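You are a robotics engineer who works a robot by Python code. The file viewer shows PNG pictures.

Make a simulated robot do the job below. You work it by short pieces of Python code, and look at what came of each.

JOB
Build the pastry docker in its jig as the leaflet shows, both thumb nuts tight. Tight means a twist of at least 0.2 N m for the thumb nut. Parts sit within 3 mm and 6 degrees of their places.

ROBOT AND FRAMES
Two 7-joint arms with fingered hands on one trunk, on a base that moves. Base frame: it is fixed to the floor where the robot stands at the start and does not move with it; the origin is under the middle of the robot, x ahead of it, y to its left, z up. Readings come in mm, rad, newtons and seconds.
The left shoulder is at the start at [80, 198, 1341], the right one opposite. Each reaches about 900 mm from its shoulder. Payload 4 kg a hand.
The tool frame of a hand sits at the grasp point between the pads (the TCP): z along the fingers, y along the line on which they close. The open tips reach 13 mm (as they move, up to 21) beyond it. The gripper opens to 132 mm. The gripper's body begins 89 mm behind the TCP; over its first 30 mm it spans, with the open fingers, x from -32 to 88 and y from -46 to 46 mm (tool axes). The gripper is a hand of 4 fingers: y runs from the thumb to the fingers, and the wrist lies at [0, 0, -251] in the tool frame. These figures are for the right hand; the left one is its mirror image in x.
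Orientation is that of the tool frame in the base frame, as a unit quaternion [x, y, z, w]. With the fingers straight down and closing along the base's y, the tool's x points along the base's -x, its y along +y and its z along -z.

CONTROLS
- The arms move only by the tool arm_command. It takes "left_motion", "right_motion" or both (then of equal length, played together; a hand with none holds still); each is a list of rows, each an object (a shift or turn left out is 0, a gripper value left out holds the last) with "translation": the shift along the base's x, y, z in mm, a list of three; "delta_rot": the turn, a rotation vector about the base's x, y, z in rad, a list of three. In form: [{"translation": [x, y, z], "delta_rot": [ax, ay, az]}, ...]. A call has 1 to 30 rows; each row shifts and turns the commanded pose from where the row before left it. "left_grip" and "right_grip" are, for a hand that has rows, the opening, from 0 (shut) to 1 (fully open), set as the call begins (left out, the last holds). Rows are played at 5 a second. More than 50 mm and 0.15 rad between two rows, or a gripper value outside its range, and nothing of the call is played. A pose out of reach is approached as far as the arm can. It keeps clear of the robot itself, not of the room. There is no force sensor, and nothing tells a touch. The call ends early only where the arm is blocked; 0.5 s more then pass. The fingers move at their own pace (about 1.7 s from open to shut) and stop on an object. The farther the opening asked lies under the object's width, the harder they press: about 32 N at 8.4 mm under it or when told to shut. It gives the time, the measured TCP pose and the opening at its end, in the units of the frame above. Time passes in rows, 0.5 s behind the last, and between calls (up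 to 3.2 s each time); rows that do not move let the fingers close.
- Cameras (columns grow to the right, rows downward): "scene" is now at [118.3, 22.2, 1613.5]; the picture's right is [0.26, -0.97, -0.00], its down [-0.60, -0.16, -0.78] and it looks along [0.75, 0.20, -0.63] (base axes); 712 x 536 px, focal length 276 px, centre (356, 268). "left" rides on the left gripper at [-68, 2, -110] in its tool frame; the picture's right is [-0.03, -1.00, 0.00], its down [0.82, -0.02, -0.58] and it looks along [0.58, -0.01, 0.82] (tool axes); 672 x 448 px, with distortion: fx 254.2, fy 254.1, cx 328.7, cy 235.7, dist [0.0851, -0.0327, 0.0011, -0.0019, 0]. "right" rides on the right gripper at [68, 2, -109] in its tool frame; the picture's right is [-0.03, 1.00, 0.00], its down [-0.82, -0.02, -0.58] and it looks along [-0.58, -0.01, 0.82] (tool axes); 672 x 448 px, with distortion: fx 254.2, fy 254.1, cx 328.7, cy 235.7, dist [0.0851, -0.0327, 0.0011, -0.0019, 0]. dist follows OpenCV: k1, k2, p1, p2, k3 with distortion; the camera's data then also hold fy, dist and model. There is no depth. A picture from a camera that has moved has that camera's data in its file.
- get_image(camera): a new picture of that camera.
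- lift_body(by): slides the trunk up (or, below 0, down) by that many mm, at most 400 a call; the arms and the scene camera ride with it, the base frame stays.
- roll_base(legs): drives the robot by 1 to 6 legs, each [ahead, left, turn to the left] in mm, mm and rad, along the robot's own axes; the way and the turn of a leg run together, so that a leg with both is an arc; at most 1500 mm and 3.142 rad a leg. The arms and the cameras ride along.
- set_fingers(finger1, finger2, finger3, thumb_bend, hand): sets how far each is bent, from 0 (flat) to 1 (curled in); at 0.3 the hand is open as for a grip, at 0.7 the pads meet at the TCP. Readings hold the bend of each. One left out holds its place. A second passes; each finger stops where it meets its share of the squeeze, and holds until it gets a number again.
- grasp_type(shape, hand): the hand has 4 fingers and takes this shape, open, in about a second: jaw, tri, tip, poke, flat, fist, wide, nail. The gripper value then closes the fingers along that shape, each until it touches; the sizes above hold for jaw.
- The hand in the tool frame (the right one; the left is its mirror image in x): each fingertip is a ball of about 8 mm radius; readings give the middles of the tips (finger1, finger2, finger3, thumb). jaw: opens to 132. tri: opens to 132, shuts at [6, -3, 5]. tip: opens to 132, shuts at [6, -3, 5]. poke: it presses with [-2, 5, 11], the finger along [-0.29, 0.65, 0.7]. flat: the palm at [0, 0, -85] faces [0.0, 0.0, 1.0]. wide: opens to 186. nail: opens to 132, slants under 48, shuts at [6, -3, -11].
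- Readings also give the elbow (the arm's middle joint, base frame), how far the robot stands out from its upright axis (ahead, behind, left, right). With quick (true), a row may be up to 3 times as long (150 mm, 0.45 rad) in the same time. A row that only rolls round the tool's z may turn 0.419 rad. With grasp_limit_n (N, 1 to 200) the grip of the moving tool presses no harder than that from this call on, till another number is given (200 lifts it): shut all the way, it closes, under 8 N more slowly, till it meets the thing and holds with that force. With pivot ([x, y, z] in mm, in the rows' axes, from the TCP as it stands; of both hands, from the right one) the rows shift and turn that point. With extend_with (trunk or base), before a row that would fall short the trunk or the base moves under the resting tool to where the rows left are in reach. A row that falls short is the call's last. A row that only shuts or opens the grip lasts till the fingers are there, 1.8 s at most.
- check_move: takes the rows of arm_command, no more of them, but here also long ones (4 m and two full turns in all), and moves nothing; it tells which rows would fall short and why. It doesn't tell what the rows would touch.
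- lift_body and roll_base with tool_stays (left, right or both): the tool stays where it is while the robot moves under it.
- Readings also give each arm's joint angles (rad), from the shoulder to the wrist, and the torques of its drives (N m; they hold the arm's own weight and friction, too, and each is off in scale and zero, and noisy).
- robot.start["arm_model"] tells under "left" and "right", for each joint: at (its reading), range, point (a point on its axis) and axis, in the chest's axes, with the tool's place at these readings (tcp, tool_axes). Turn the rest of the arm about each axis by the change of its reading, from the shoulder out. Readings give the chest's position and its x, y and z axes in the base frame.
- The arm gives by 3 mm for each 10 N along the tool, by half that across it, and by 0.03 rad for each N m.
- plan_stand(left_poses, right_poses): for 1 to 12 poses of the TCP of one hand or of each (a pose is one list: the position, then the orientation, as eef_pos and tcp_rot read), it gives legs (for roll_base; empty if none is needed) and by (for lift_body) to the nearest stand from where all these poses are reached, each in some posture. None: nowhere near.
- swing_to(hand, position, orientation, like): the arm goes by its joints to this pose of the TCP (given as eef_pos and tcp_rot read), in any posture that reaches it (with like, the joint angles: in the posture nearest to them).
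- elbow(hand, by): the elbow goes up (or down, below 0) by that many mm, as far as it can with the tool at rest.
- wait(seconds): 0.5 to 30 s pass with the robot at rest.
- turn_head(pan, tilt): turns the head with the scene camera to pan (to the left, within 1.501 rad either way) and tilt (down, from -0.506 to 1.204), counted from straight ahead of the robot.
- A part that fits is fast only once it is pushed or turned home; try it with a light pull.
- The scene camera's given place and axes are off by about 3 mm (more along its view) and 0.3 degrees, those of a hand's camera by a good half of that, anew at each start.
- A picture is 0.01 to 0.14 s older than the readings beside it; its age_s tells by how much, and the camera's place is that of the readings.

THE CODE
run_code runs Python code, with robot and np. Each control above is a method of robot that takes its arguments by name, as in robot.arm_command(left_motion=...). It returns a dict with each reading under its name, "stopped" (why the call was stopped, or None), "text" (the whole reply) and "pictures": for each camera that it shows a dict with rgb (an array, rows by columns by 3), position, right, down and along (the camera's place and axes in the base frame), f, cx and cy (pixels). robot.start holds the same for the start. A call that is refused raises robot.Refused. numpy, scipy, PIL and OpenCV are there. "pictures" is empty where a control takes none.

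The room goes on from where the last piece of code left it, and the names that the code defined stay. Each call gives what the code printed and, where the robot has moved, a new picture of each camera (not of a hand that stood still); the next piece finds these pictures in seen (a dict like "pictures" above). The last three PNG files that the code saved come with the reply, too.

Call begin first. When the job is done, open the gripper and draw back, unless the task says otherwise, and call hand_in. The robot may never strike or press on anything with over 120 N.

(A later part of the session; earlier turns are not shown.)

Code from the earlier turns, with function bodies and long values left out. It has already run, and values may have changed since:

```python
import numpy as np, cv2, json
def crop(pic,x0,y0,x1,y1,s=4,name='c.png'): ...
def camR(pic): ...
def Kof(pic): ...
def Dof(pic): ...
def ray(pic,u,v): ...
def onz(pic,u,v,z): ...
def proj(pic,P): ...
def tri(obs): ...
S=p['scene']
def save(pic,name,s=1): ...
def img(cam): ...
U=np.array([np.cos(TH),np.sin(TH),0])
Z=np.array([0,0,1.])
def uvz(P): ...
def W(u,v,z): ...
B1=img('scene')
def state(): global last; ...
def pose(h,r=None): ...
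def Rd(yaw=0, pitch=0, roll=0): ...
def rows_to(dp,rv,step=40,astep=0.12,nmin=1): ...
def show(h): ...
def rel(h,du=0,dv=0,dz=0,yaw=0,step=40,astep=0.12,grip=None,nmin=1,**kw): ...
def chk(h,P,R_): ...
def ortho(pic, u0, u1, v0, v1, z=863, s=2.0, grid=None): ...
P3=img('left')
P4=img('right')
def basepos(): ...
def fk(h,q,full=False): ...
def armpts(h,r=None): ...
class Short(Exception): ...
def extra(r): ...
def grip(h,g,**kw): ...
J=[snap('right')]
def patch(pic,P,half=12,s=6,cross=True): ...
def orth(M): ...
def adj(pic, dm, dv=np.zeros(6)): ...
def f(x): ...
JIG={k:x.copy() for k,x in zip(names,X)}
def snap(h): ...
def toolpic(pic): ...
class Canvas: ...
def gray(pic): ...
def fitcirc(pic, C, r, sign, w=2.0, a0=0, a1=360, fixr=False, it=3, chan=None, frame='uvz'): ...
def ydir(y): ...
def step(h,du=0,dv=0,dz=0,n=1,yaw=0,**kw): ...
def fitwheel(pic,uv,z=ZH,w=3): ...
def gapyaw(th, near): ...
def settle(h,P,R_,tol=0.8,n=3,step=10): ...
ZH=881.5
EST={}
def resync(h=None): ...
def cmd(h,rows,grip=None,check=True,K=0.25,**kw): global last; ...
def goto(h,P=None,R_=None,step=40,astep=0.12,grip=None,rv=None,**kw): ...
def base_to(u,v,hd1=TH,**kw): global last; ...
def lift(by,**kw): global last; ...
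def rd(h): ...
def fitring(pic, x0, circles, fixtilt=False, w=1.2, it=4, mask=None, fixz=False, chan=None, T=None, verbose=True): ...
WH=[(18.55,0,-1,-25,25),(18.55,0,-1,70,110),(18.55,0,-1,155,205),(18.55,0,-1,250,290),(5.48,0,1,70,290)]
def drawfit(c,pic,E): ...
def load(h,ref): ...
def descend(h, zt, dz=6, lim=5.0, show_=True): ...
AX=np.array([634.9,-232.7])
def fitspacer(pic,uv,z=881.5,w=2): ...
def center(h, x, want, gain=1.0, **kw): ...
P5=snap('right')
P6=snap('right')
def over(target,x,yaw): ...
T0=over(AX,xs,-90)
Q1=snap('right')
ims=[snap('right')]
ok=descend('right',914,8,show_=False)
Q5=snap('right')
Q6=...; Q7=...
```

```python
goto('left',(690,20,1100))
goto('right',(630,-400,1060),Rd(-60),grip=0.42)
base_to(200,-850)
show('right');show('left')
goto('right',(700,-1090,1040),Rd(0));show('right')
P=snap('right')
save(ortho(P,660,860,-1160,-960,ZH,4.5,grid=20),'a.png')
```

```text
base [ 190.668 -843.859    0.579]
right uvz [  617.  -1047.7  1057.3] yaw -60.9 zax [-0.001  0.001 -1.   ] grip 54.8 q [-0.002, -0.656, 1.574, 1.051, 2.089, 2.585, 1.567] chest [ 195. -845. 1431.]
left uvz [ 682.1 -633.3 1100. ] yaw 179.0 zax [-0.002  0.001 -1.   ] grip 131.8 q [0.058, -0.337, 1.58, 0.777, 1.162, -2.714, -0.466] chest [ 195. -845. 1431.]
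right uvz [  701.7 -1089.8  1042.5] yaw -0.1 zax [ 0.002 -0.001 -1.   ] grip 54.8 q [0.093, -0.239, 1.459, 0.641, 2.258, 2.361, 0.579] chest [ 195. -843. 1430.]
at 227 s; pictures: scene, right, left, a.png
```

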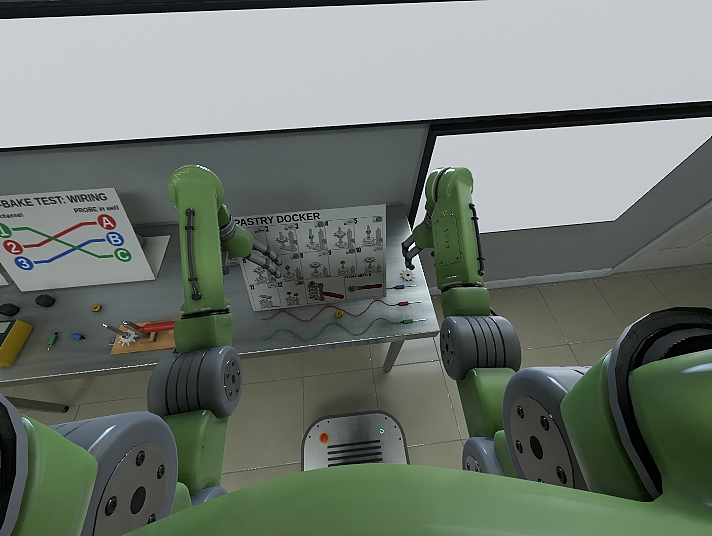

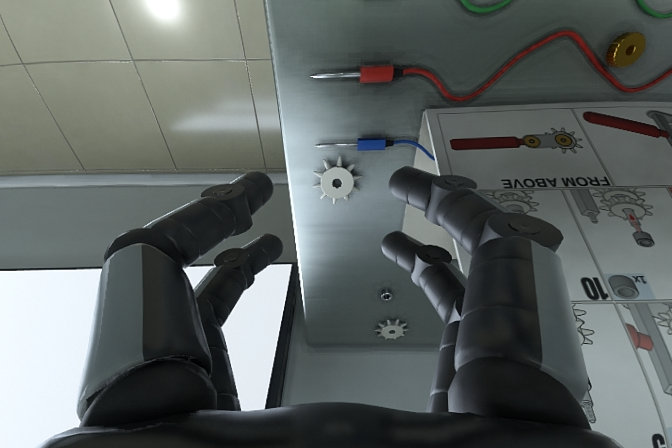

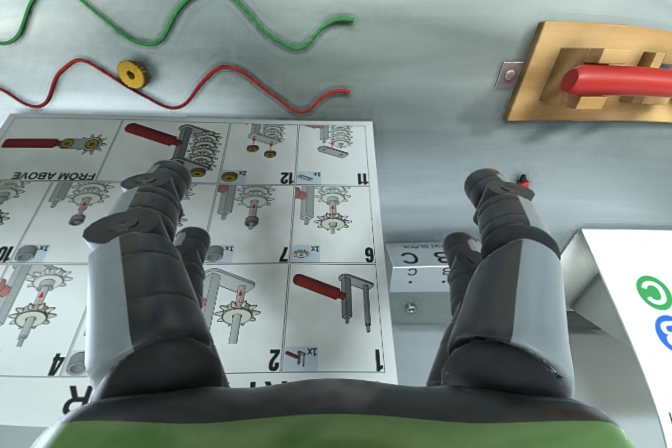

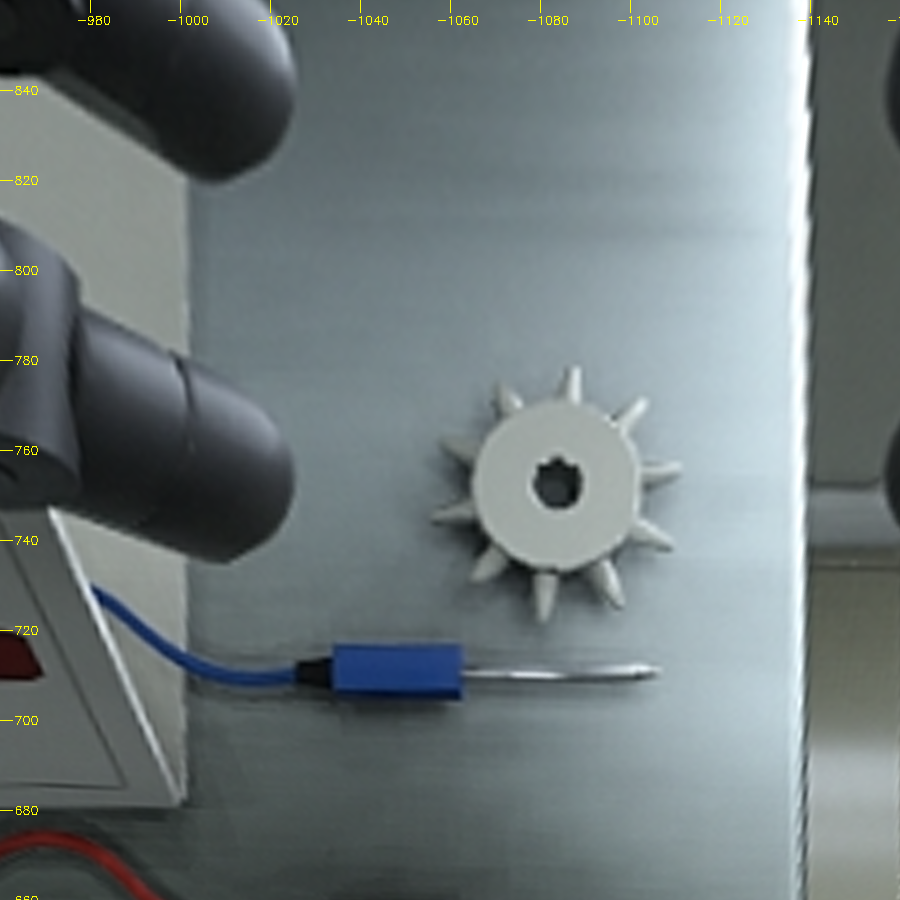

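```python
C,th=fitwheel(P,(752.3,-1083.6),ZH);y=gapyaw(th,-5);print(y)
goto('right',(C[0],C[1],1030),Rd(y))
goto('right',(C[0],C[1],912),Rd(y),step=15);rd('right')
P=snap('right');C,th=fitwheel(P,C,ZH)
c=Canvas(P,230,130,430,290,5,1.5);c.circ(W(*C),18.5);c.save('a.png')
```

```text
wheel [  752.31 -1084.     881.5 ] 18.82 0.16 hole [  752.35 -1084.08   881.5 ] 5.45 0.14 spike -7.1
-7.074009974237147
meas [  754.6 -1084.5   912.7] aim [  752.9 -1084.2   912.2] tq [-1.42, 11.09, 10.01, 11.23, -0.13, -0.13, -0.1] w 54.8 tips [36.1, 5.8, 36.2, 5.4, -35.5, 5.5, -35.2, 5.0]
wheel [  751.85 -1083.74   881.5 ] 18.68 0.1 hole [  751.84 -1083.68   881.5 ] 5.52 0.05 spike -9.8
at 231 s; pictures: scene, right, a.png
```

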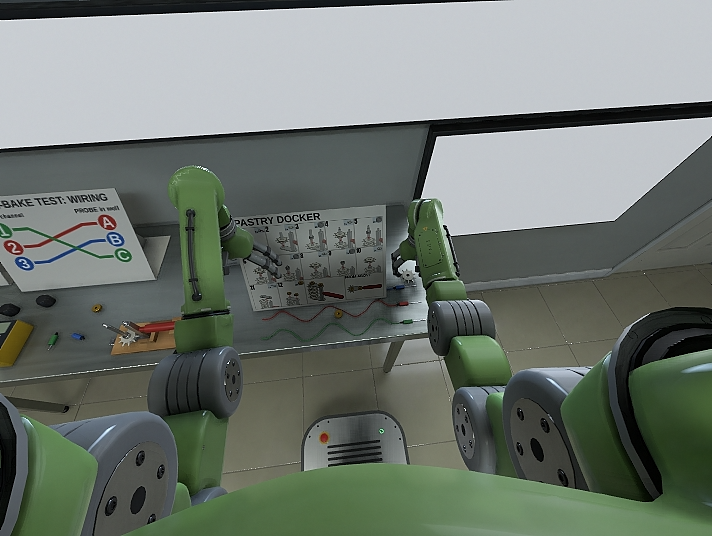

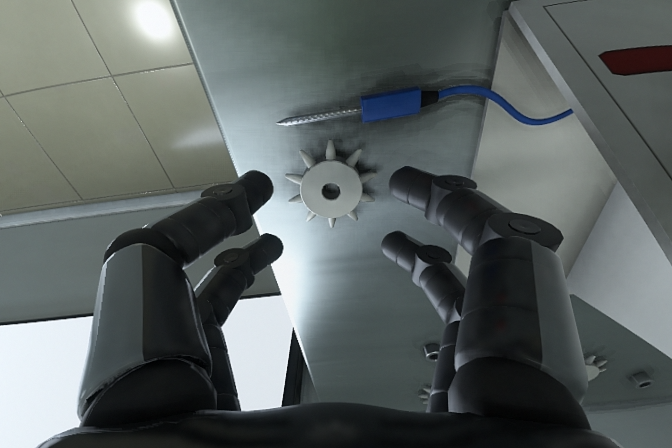

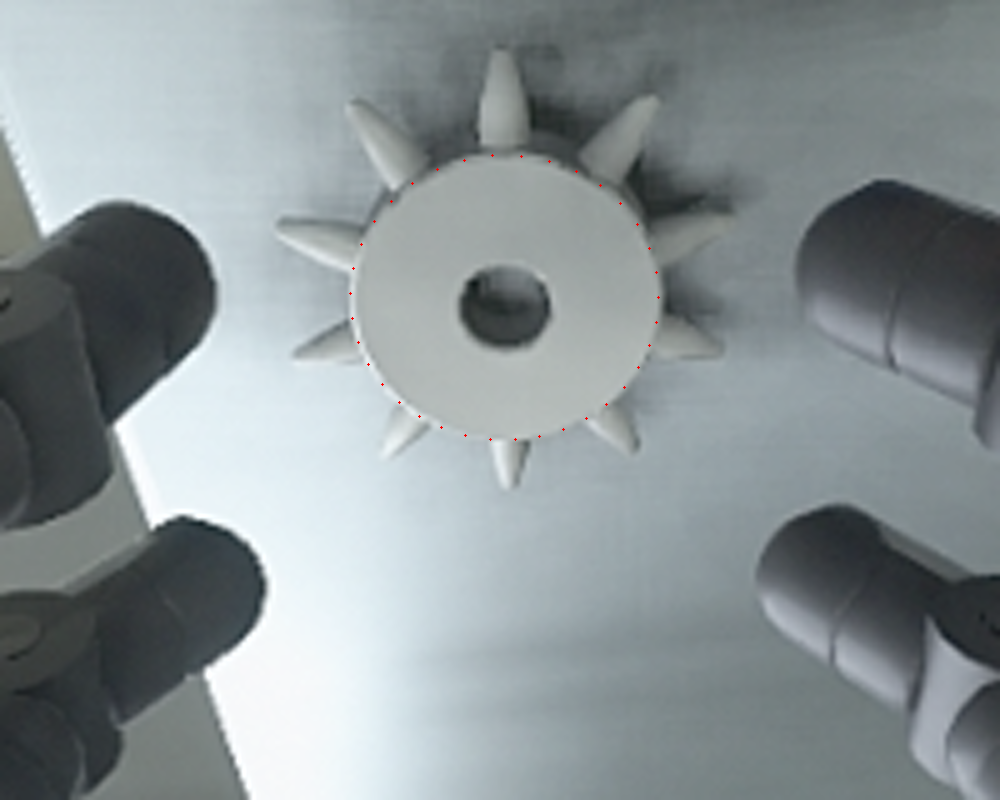

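```python
WT=[(18.55,0,-1,9,25),(18.55,0,-1,-25,-9),(18.55,0,-1,80,100),(18.55,0,-1,260,280),(5.48,0,1,0,360)]
def grab_wheel(h,C,y,zg=884.8):
    global P5,P6
    goto(h,(C[0],C[1],891),Rd(y),step=8,grip=0.39);rd(h)
    P=snap(h);x,E=fitring(P,(0,0,EST[h][0][2]-ZH,0,0),WT,fixtilt=True,fixz=True,w=2)
    if np.hypot(x[0],x[1])>3: raise Short('wheel not where expected')
    center(h,x,(0,0));descend(h,zg,3.2)
    grip(h,0.27,grasp_limit_n=12,K=0);rd(h);P4=snap(h)
    grip(h,0.0,grasp_limit_n=12,K=0);step(h,n=2,K=0);rd(h);P5=snap(h)
    step(h,dz=24,n=4);rd(h);P6=snap(h)
    save(np.hstack([Canvas(q,270,150,390,290,4,1.5).im for q in (P4,P5,P6)]),'a.png')
    x,E=fitring(P6,(0,0,5.5,0,0),WH,w=2,fixtilt=True);return x
xw=grab_wheel('right',C,y)
```

```text
meas [  752.2 -1083.2   893. ] aim [  751.9 -1083.6   891.5] tq [-1.42, 10.52, 9.69, 11.43, -0.09, -0.15, -0.09] w 51.6 tips [32.9, 5.3, 33.6, 5.4, -32.4, 5.9, -33.9, 5.1]
in hand [ 2.5  -1.06 10.    0.    0.  ] med px 0.23
meas [  750.1 -1084.3   890. ] aim [  749.4 -1084.1   888.6] tq [-0.96, 10.14, 9.98, 11.61, -0.09, -0.08, -0.08] w 51.6 tips [32.9, 5.3, 33.6, 5.4, -32.4, 5.9, -33.9, 5.1]
meas [  749.3 -1084.8   886. ] aim [  749.4 -1084.1   885.4] tq [-1.04, 10.93, 9.56, 10.72, -0.13, -0.06, -0.1] w 51.6 tips [32.9, 5.3, 33.6, 5.4, -32.4, 5.9, -33.9, 5.1]
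meas [  749.5 -1084.9   886.2] aim [  749.4 -1084.1   884.8] tq [-1.1, 10.65, 9.93, 10.83, -0.14, -0.12, -0.14] w 51.6 tips [32.9, 5.3, 33.6, 5.4, -32.4, 5.9, -33.9, 5.1]
meas [  749.5 -1084.9   886.3] aim [  749.4 -1084.1   884.8] tq [-1.37, 10.37, 9.52, 10.75, -0.15, -0.14, -0.1] w 33.5 tips [24.6, 5.2, 25.5, 5.9, -25.2, 5.1, -25.7, 6.2]
meas [  749.3 -1084.1   888.1] aim [  749.4 -1084.1   884.8] tq [-1.15, 9.87, 8.98, 10.22, -0.23, -0.01, -0.12] w 20.3 tips [17.3, 5.2, 17.2, 5.8, -17.6, 5.5, -16.3, 3.9]
meas [  749.4 -1084.7   909.9] aim [  749.4 -1084.2   909.1] tq [-2.03, 11.22, 10.2, 10.51, -0.18, 0.03, -0.1] w 19.5 tips [17.3, 5.2, 16.2, 5.3, -17.6, 5.5, -15.9, 5.1]
in hand [-3.13 -1.21  9.28 -0.    0.  ] med px 0.21
at 239 s; pictures: scene, right, a.png
```

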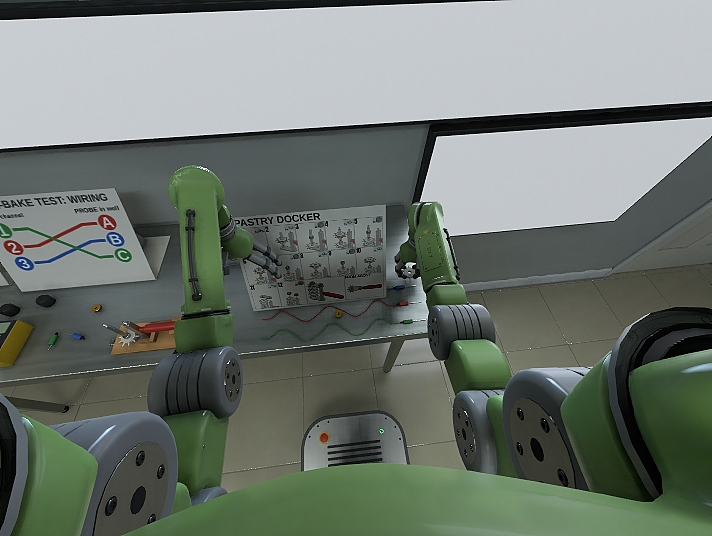

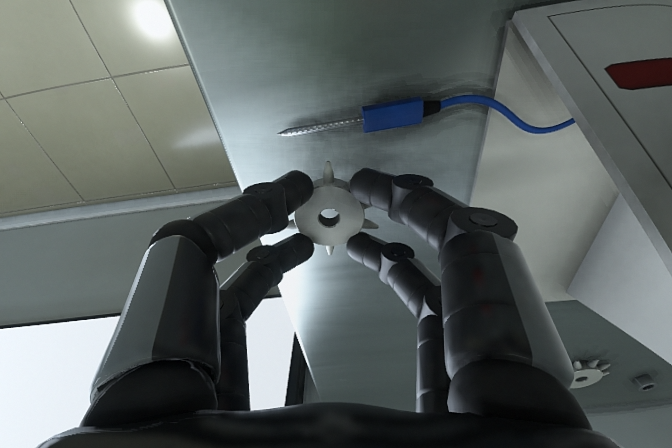

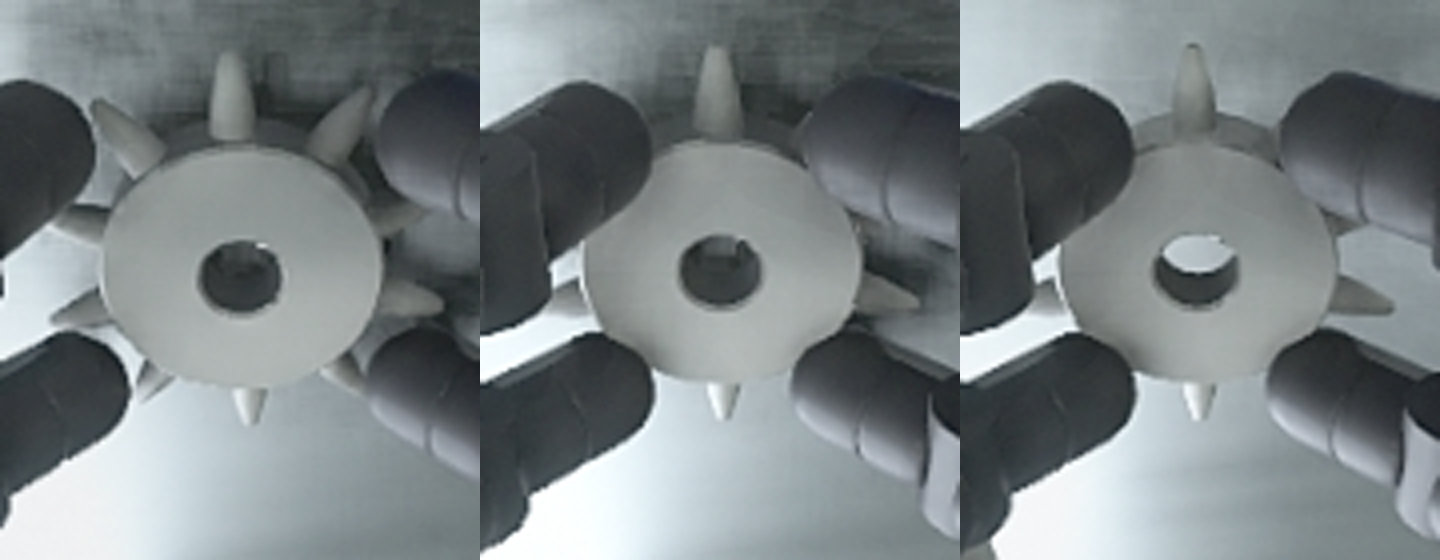

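```python
x,E=fitring(P6,(-1,-1,7,0,0),WH,w=2)
for i in range(2):
    last=robot.wait(seconds=6);P7=snap('right');x,E=fitring(P7,x,WH);rd('right')
c=Canvas(P7,280,155,380,275,7,1.5);drawfit(c,P7,E)
save(np.hstack([Canvas(P6,280,155,380,275,7,1.5).im,c.im]),'a.png')
```

```text
in hand [ 0.47 -1.21  3.38  0.37  6.53] med px 0.1
in hand [ 0.04 -1.2   4.1   1.34  5.89] med px 0.1
meas [  749.6 -1084.2   910.4] aim [  749.4 -1084.2   909.1] tq [-1.98, 11.33, 9.46, 11.5, -0.19, -0.06, -0.09] w 19.5 tips [17.3, 5.2, 16.2, 5.3, -17.6, 5.5, -15.9, 5.1]
in hand [ 0.04 -1.2   4.12  1.07  5.88] med px 0.12
meas [  749.5 -1084.3   910.4] aim [  749.4 -1084.2   909.1] tq [-1.26, 10.3, 9.79, 11.55, -0.1, -0.04, -0.09] w 19.5 tips [17.3, 5.2, 16.2, 5.3, -17.6, 5.5, -15.9, 5.1]
at 251 s; pictures: scene, a.png
```

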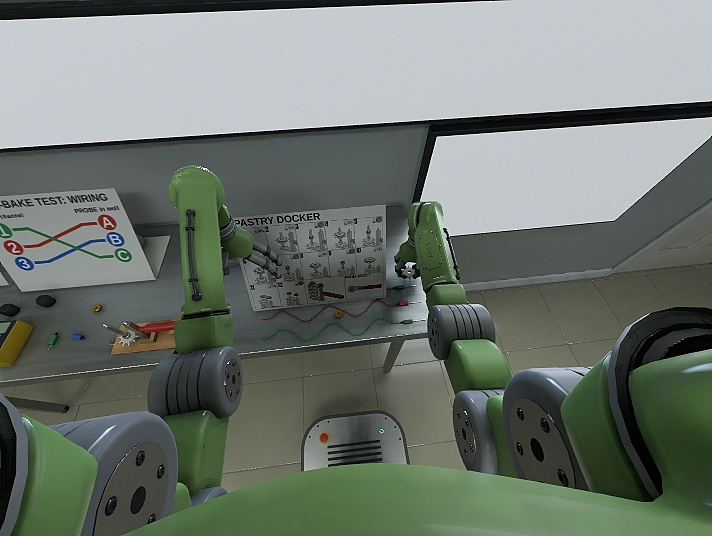

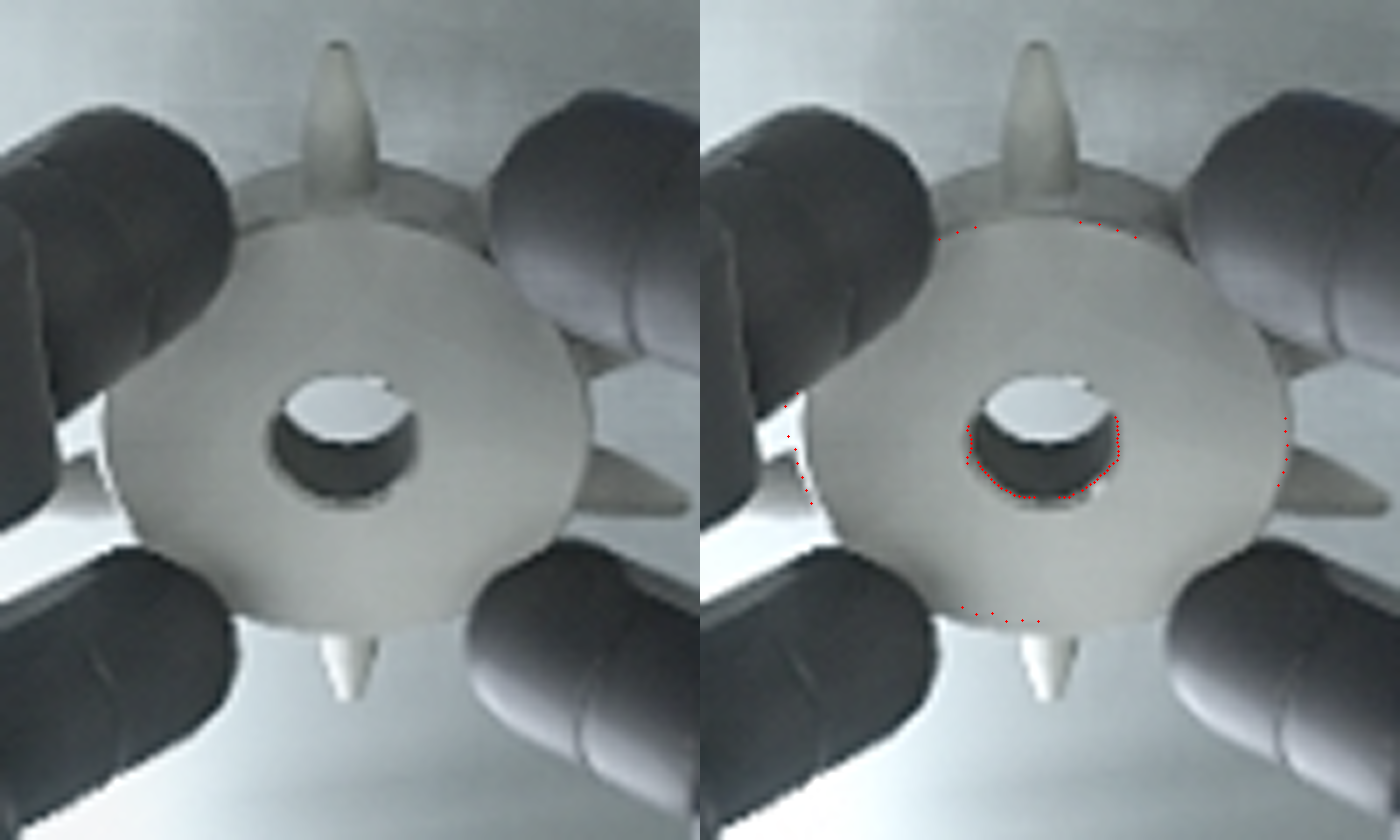

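```python
WH=[(18.55,0,0,9,25),(18.55,0,0,-25,-9),(18.55,0,0,72,108),(18.55,0,0,155,172),(18.55,0,0,188,205),(18.55,0,0,252,288),(5.48,0,1,70,290)]
for q in (P5,P6,P7): x,E=fitring(q,(-1,-1,7.5,0,0),WH,w=1.0)
c=Canvas(P7,280,155,380,275,7,1.5);drawfit(c,P7,E);c.save('a.png')
```

```text
in hand [-1.5  -0.78  6.88 -2.81 -2.75] med px 0.22
in hand [-1.02 -1.13  6.22  1.07 -1.18] med px 0.15
in hand [-0.18 -1.19  4.94 -0.02 -0.7 ] med px 0.09
at 251 s; pictures: a.png
```

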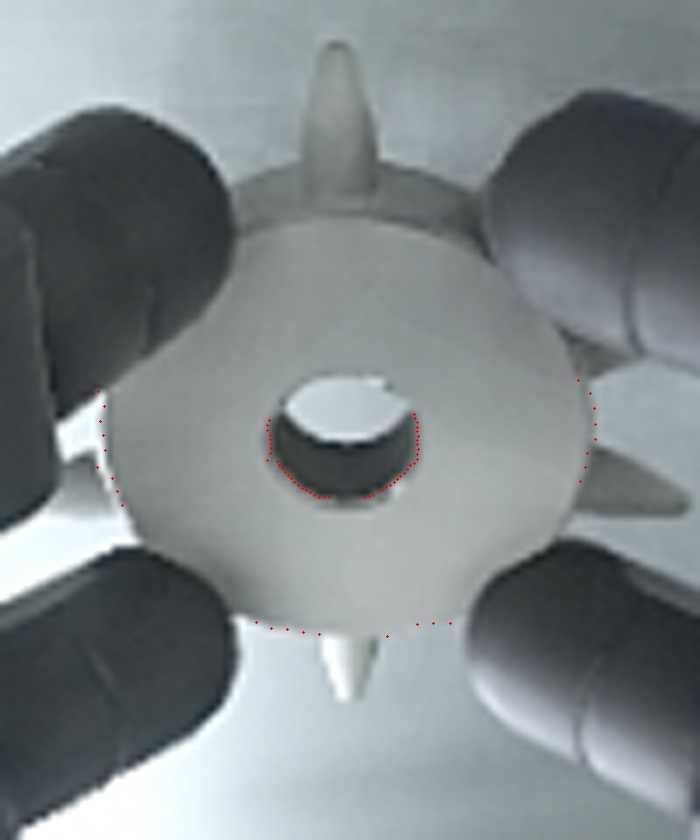

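```python
goto('right',(745,-1095,1050),step=25)
goto('right',(630,-1070,1055),Rd(-60),step=25)
base_to(200,-200);show('right');show('left')
def hover_wheel():
    global Q1
    goto('right',(635,-330,1050),Rd(-90),step=25)
    goto('right',(635,-262,1030),Rd(-90),step=20);step('right',n=2);rd('right')
    Q1=snap('right');x,E=fitring(Q1,(-.3,-.7,5.5,0,0),WH,w=1.0)
    c=Canvas(Q1,270,70,390,260,5,1.3);drawfit(c,Q1,E)
    for k in 'A': c.circ(W(*JIG[k]),3,n=16);c.circ(W(*JIG[k])-14*Z,5,n=16,col=(0,255,0))
    save(np.hstack([c.im[:,:],np.pad(patch(Q1,np.array([AX[0],AX[1],991.5]),12,16),((0,950-384),(0,0),(0,0)))]),'a.png');return x
xw=hover_wheel()
```

```text
base [ 197.802 -200.078    0.6  ]
right uvz [ 637.5 -419.5 1056. ] yaw -58.4 zax [-0.004 -0.001 -1.   ] grip 18.8 q [0.058, -0.562, 1.491, 1.054, 2.054, 2.623, 1.456] chest [ 197. -205. 1432.]
left uvz [ 678.9   19.9 1100.9] yaw -179.4 zax [-0.002 -0.001 -1.   ] grip 131.8 q [0.058, -0.339, 1.574, 0.78, 1.161, -2.71, -0.468] chest [ 197. -205. 1432.]
meas [ 635.4 -260.3 1031.1] aim [ 635.2 -261.2 1030.5] tq [-1.22, 6.66, 9.43, 11.16, -0.07, -0.09, -0.09] w 18.3 tips [17.3, 5.2, 16.2, 5.3, -17.7, 4.8, -15.9, 5.1]
in hand [-2.51 -1.35  8.3  -0.87 -4.4 ] med px 0.08
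at 263 s; pictures: scene, right, left, a.png
```

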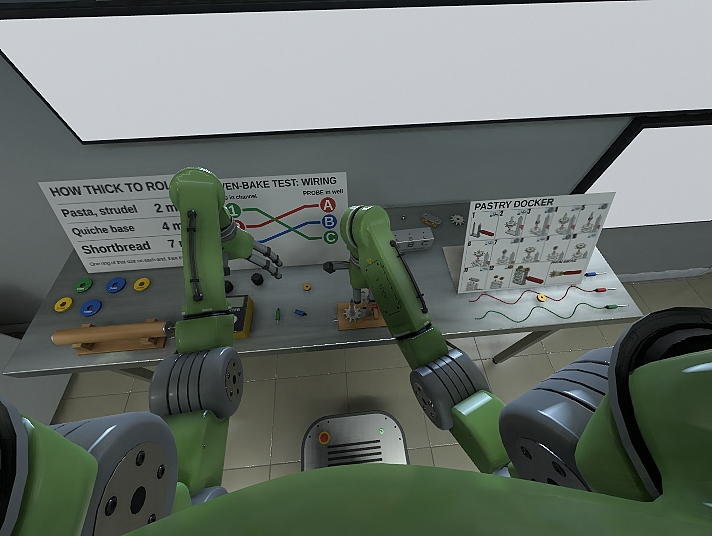

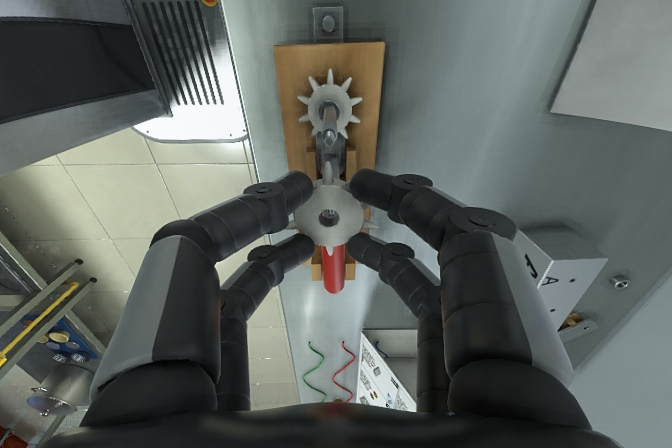

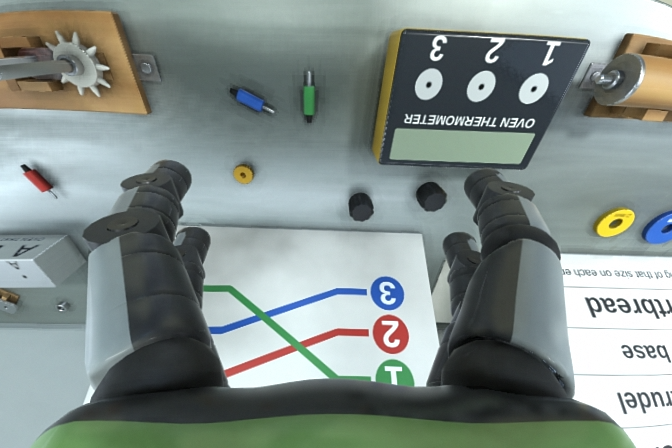

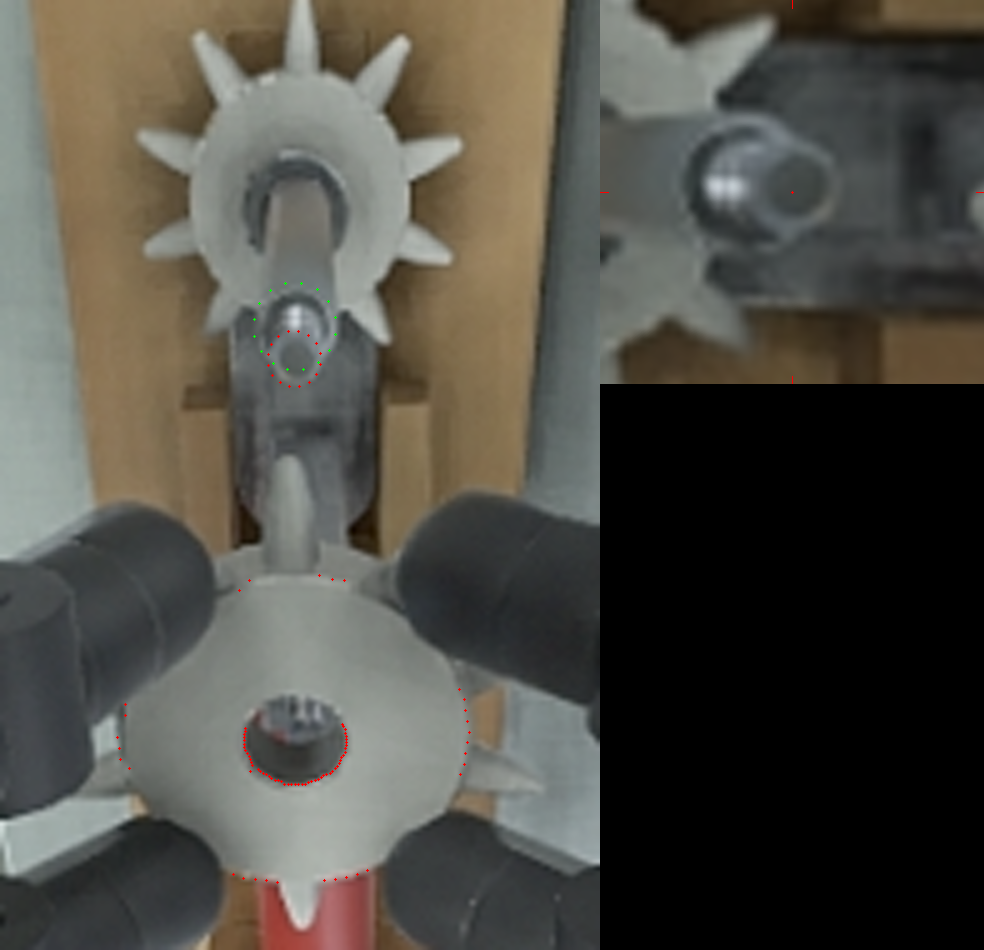

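```python
def enter(x,ax,z1=997.5):
    T0=over(ax,x,-90)
    goto('right',(T0[0],T0[1],1016),Rd(-90),step=8);rd('right')
    goto('right',(T0[0],T0[1],1011),Rd(-90),step=8);rd('right')
    ims=[]
    ok=descend('right',z1+3,3.5);ims.append(snap('right'))
    if ok: ok=descend('right',z1,3);ims.append(snap('right'))
    return ok,ims
ok,ims=enter((-1.3,-1.3),(635.2,-232.8),997)
save(np.hstack([Canvas(q,300,180,360,255,10,1.5).im for q in ims]),'a.png')
```

```text
meas [ 637.6 -232.6 1016. ] aim [ 636.8 -231.8 1016. ] tq [-1.35, 6.66, 9.03, 10.96, 0.02, -0.08, -0.1] w 18.3 tips [17.3, 5.2, 16.2, 5.3, -17.7, 4.8, -15.9, 5.1]
meas [ 635.9 -232.3 1010.3] aim [ 636.4 -231.7 1010.8] tq [-1.1, 7.91, 9.56, 11.69, -0.1, -0.16, -0.01] w 18.3 tips [17.3, 5.2, 16.2, 5.3, -17.7, 4.8, -15.9, 5.1]
meas [ 636.6 -231.6 1007.9] aim [ 636.4 -231.7 1007.3] tq [-1.47, 7.32, 9.15, 11.73, -0.03, -0.07, -0.03] w 18.3 tips [17.3, 5.2, 16.2, 5.3, -17.7, 4.8, -15.9, 5.1]
meas [ 635.1 -232.2 1003.3] aim [ 636.4 -231.7 1003.8] tq [-1.72, 7.42, 9.04, 11.48, -0.02, -0.18, -0.1] w 18.3 tips [17.3, 5.2, 16.2, 5.3, -17.7, 4.8, -15.9, 5.1]
meas [ 637.9 -231.3 1001. ] aim [ 636.4 -231.7 1000.3] tq [-0.58, 7.36, 9.64, 10.73, 0.01, -0.22, -0.05] w 18.3 tips [17.3, 5.2, 16.2, 5.3, -17.7, 4.8, -15.9, 5.1]
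meas [ 636.6 -230.6 1000.2] aim [ 636.4 -231.7 1000. ] tq [-1.72, 6.63, 9.17, 11.34, -0.22, -0.04, -0.01] w 18.3 tips [17.3, 5.2, 16.2, 5.3, -17.7, 4.8, -15.9, 5.1]
meas [ 635.8 -233.8  997. ] aim [ 636.4 -231.7  997. ] tq [-1.63, 7.62, 9.06, 11.8, 0.0, -0.17, 0.02] w 18.3 tips [17.3, 5.2, 16.2, 5.3, -17.7, 4.8, -15.9, 5.1]
at 267 s; pictures: scene, right, a.png
```

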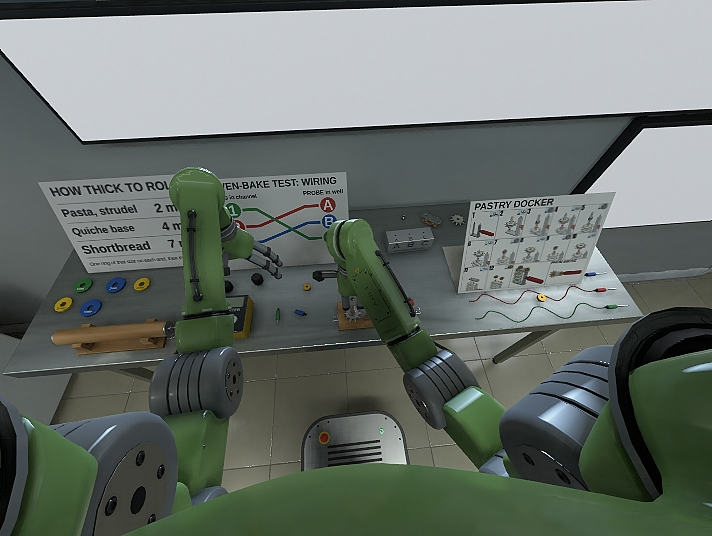

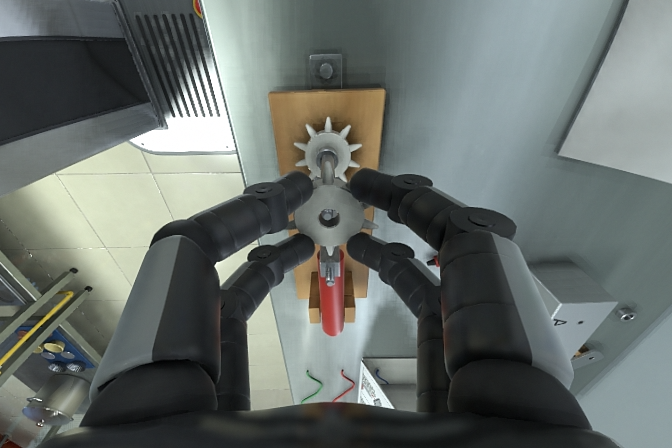

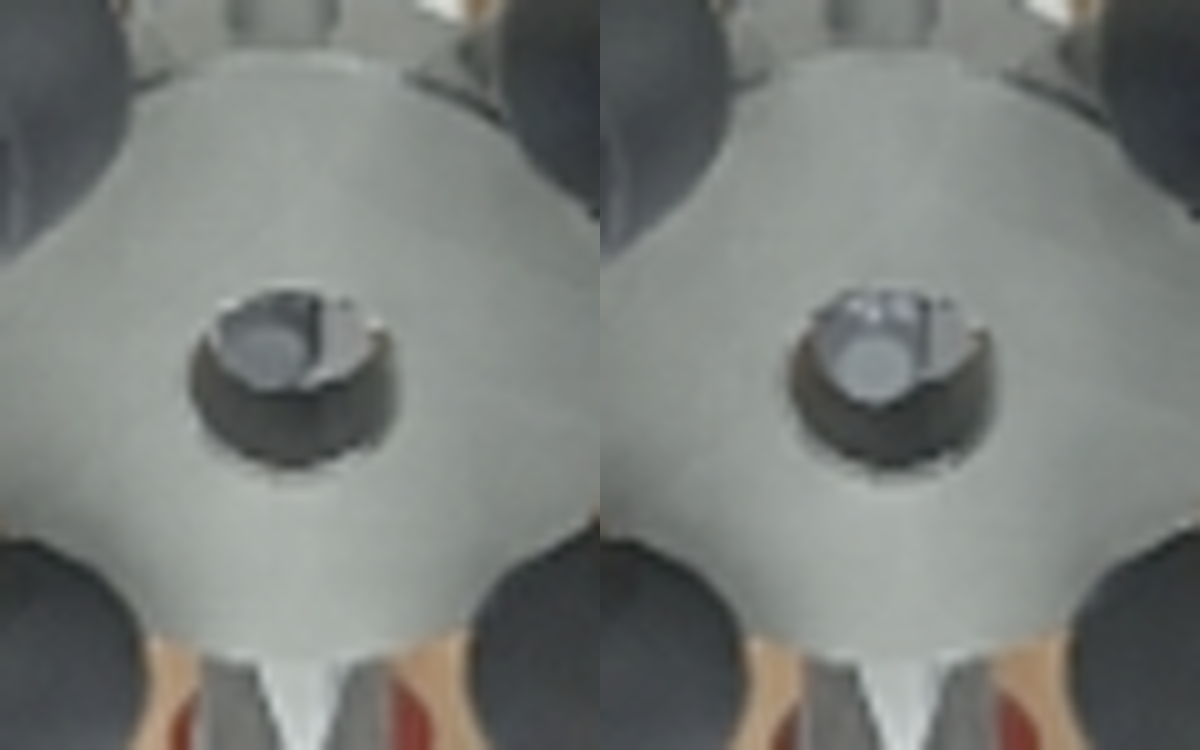

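```python
def slide(zt,g,z0=988):
    global Q5,Q6,Q7
    ok=descend('right',z0,2.3,show_=False);rd('right')
    if ok: ok=descend('right',z0-9,3,show_=False);rd('right')
    if ok: ok=descend('right',zt,8,show_=False);rd('right')
    Q5=snap('right')
    if not ok:
        Canvas(Q5,270,150,390,300,6,1.5).save('a.png');return False
    grip('right',g,K=0);Q6=snap('right')
    p_=uvz(EST['right'][0]);goto('right',(p_[0],p_[1],1040),step=20);Q7=snap('right')
    save(np.hstack([Canvas(Q5,280,160,380,320,5,1.5).im,Canvas(Q6,280,160,380,320,5,1.5).im,Canvas(Q7,300,110,360,210,8,1.3).im]),'a.png');return True
step('right',du=-0.9,K=0)
slide(927,0.36)
```

```text
meas [ 636.9 -232.1  988. ] aim [ 635.5 -231.7  988. ] tq [-1.21, 7.21, 9.16, 11.39, -0.44, -0.3, -0.01] w 19.2 tips [17.3, 5.2, 16.2, 5.3, -17.7, 4.8, -15.9, 5.1]
meas [ 635.9 -231.2  980.2] aim [ 635.5 -231.7  979. ] tq [-1.68, 7.55, 9.19, 11.38, -0.05, -0.07, -0.04] w 19.2 tips [17.3, 5.2, 16.2, 5.3, -17.7, 4.8, -15.9, 5.1]
touch? load -0.4
meas [ 635.6 -231.6  933.6] aim [ 635.5 -231.7  931. ] tq [-1.54, 6.98, 9.06, 12.37, 0.06, -0.11, 0.02] w 18.8 tips [17.3, 5.2, 16.2, 5.3, -17.7, 4.8, -15.2, 4.4]
at 277 s; pictures: scene, right, a.png
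```

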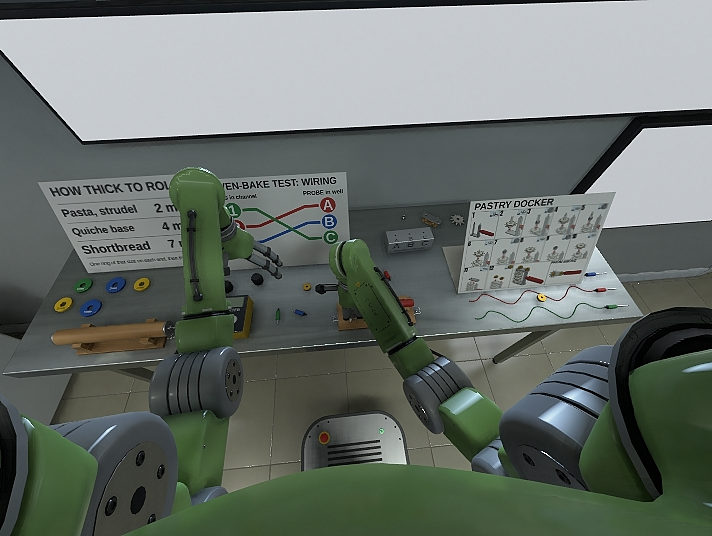

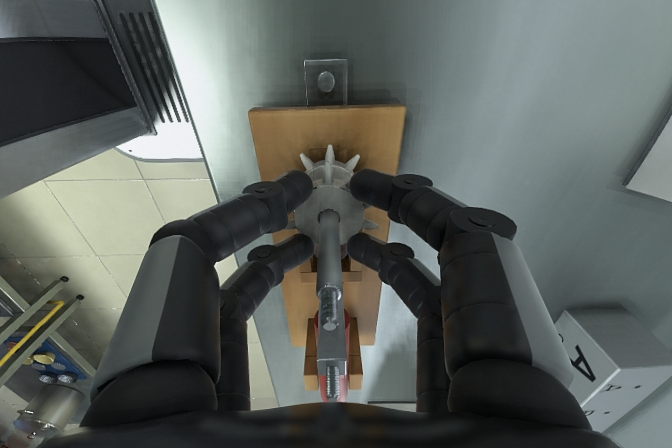

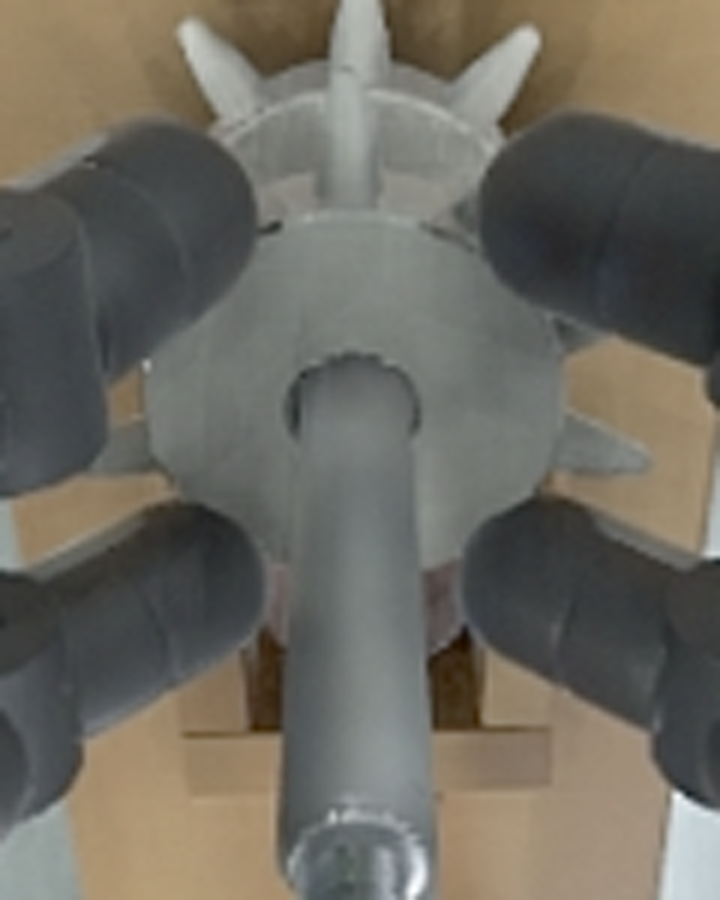

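```python
def descend(h,zt,dz=6,lim=5.0,show_=True):
    ref=np.array(last[h+'_joint torques'],float)
    while EST[h][0][2]-zt>0.2:
        d=min(dz,EST[h][0][2]-zt);step(h,dz=-d,n=1 if d<4 else 2,K=0)
        if show_: rd(h)
        tq=np.array(last[h+'_joint torques']);s_=load(h,ref).sum()
        if s_>lim or pose(h)[0][2]-EST[h][0][2]>3.5:
            print('touch? load',round(s_,1));return False
        ref=0.6*ref+0.4*tq
    return True
slide(925.5,0.36,z0=931)
```

```text
meas [ 635.6 -231.6  933.6] aim [ 635.5 -231.7  931. ] tq [-1.54, 6.98, 9.06, 12.37, 0.06, -0.11, 0.02] w 18.8 tips [17.3, 5.2, 16.2, 5.3, -17.7, 4.8, -15.2, 4.4]
meas [ 637.2 -232.3  923.8] aim [ 635.5 -231.7  922. ] tq [-0.54, 6.39, 8.19, 10.1, -0.51, -0.11, -0.07] w 18.8 tips [17.3, 5.2, 16.2, 5.3, -17.7, 4.8, -15.2, 4.4]
meas [ 637.2 -232.3  923.8] aim [ 635.5 -231.7  922. ] tq [-0.54, 6.39, 8.19, 10.1, -0.51, -0.11, -0.07] w 18.8 tips [17.3, 5.2, 16.2, 5.3, -17.7, 4.8, -15.2, 4.4]
at 281 s; pictures: scene, right, a.png
```

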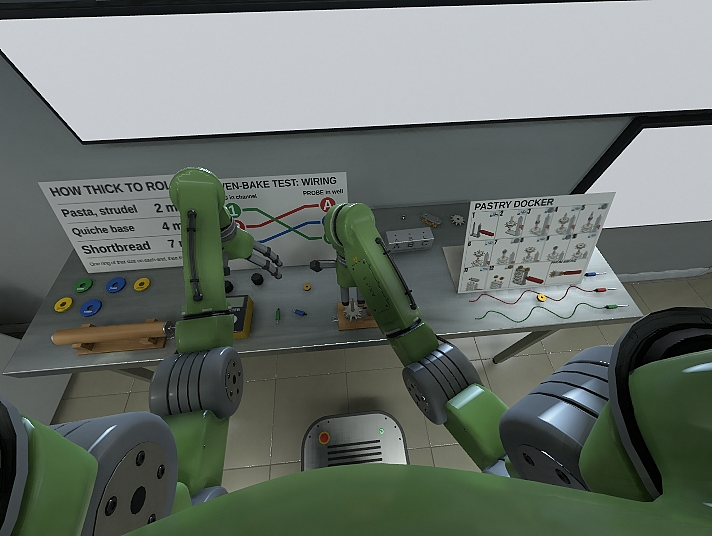

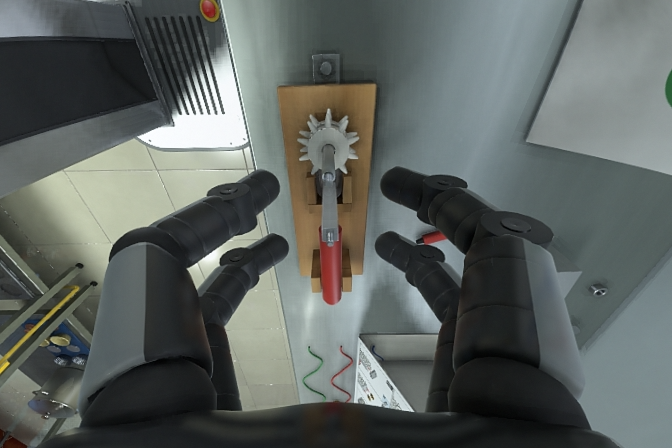

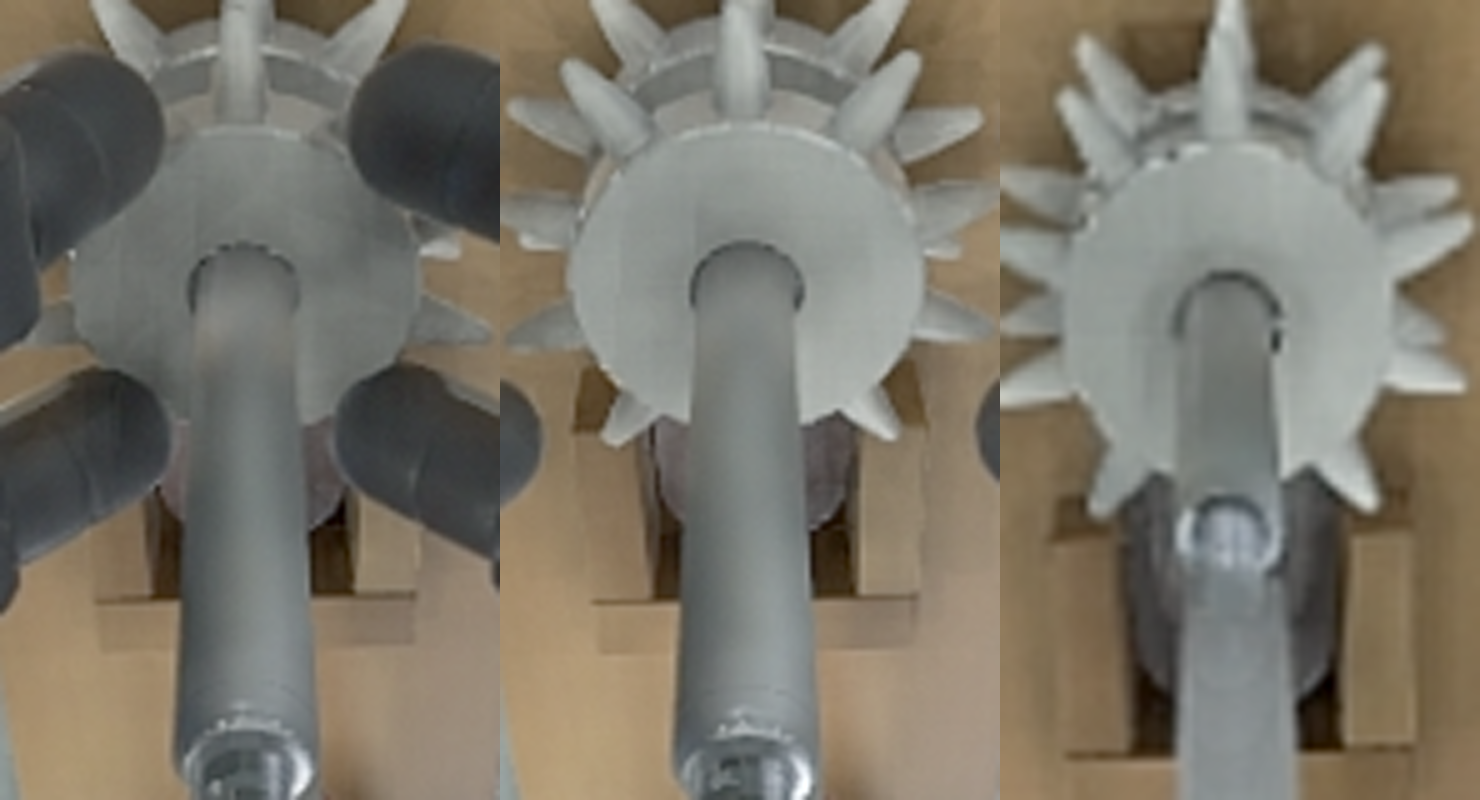

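```python
print('mast L',uvz(tri([(J[6],293,237),(J[9],133,92)])[0]),tri([(J[6],293,237),(J[9],133,92)])[1])
print('mast R',uvz(tri([(J[6],359,228),(J[9],208,170)])[0]),tri([(J[6],359,228),(J[9],208,170)])[1])
for nm,a,b in [('panel BL',(82,216),(42,173)),('low panel TL',(518,161),(529,177)),('top panel BL',(550,73),(586,59))]:
    X_,e=tri([(S,*a),(B1,*b)]);print(nm,uvz(X_),e)
print('back edge',uvz(onz(P4,330,186,871.5)),uvz(onz(P3,330,181,871.5)))
for u in (1085,1100,1120):
    for q in [(330,357),(330,372)]:
        o,d=ray(P4,*q);print(u,uvz(o+d*(u-o@U)/(d@U)))
save(np.hstack([crop_ for crop_ in (Canvas(J[6],230,180,420,420,3).im,Canvas(J[9],60,0,300,240,3).im)]),'a.png')
Canvas(P4,100,130,400,400,3,1.6).save('b.png')
```

```text
mast L [103.48   30.771 268.122] [4.8, 4.8]
mast R [ 120.459 -246.636  298.155] [11.0, 11.0]
panel BL [1041.189  466.724 1232.989] [0.1, 0.1]
low panel TL [ 1089.951 -1164.335  1203.754] [0.2, 0.2]
top panel BL [ 1106.521 -1185.873  1529.806] [1.3, 1.3]
back edge [1087.584 -819.208  871.5  ] [1080.414 -491.312  871.5  ]
1085 [1085.    -820.502 1206.971]
1085 [1085.    -820.536 1218.427]
1100 [1100.    -820.682 1198.356]
1100 [1100.    -820.718 1210.685]
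1120 [1120.    -820.921 1186.87 ]
1120 [1120.    -820.961 1200.363]
at 281 s; pictures: a.png, b.png
```

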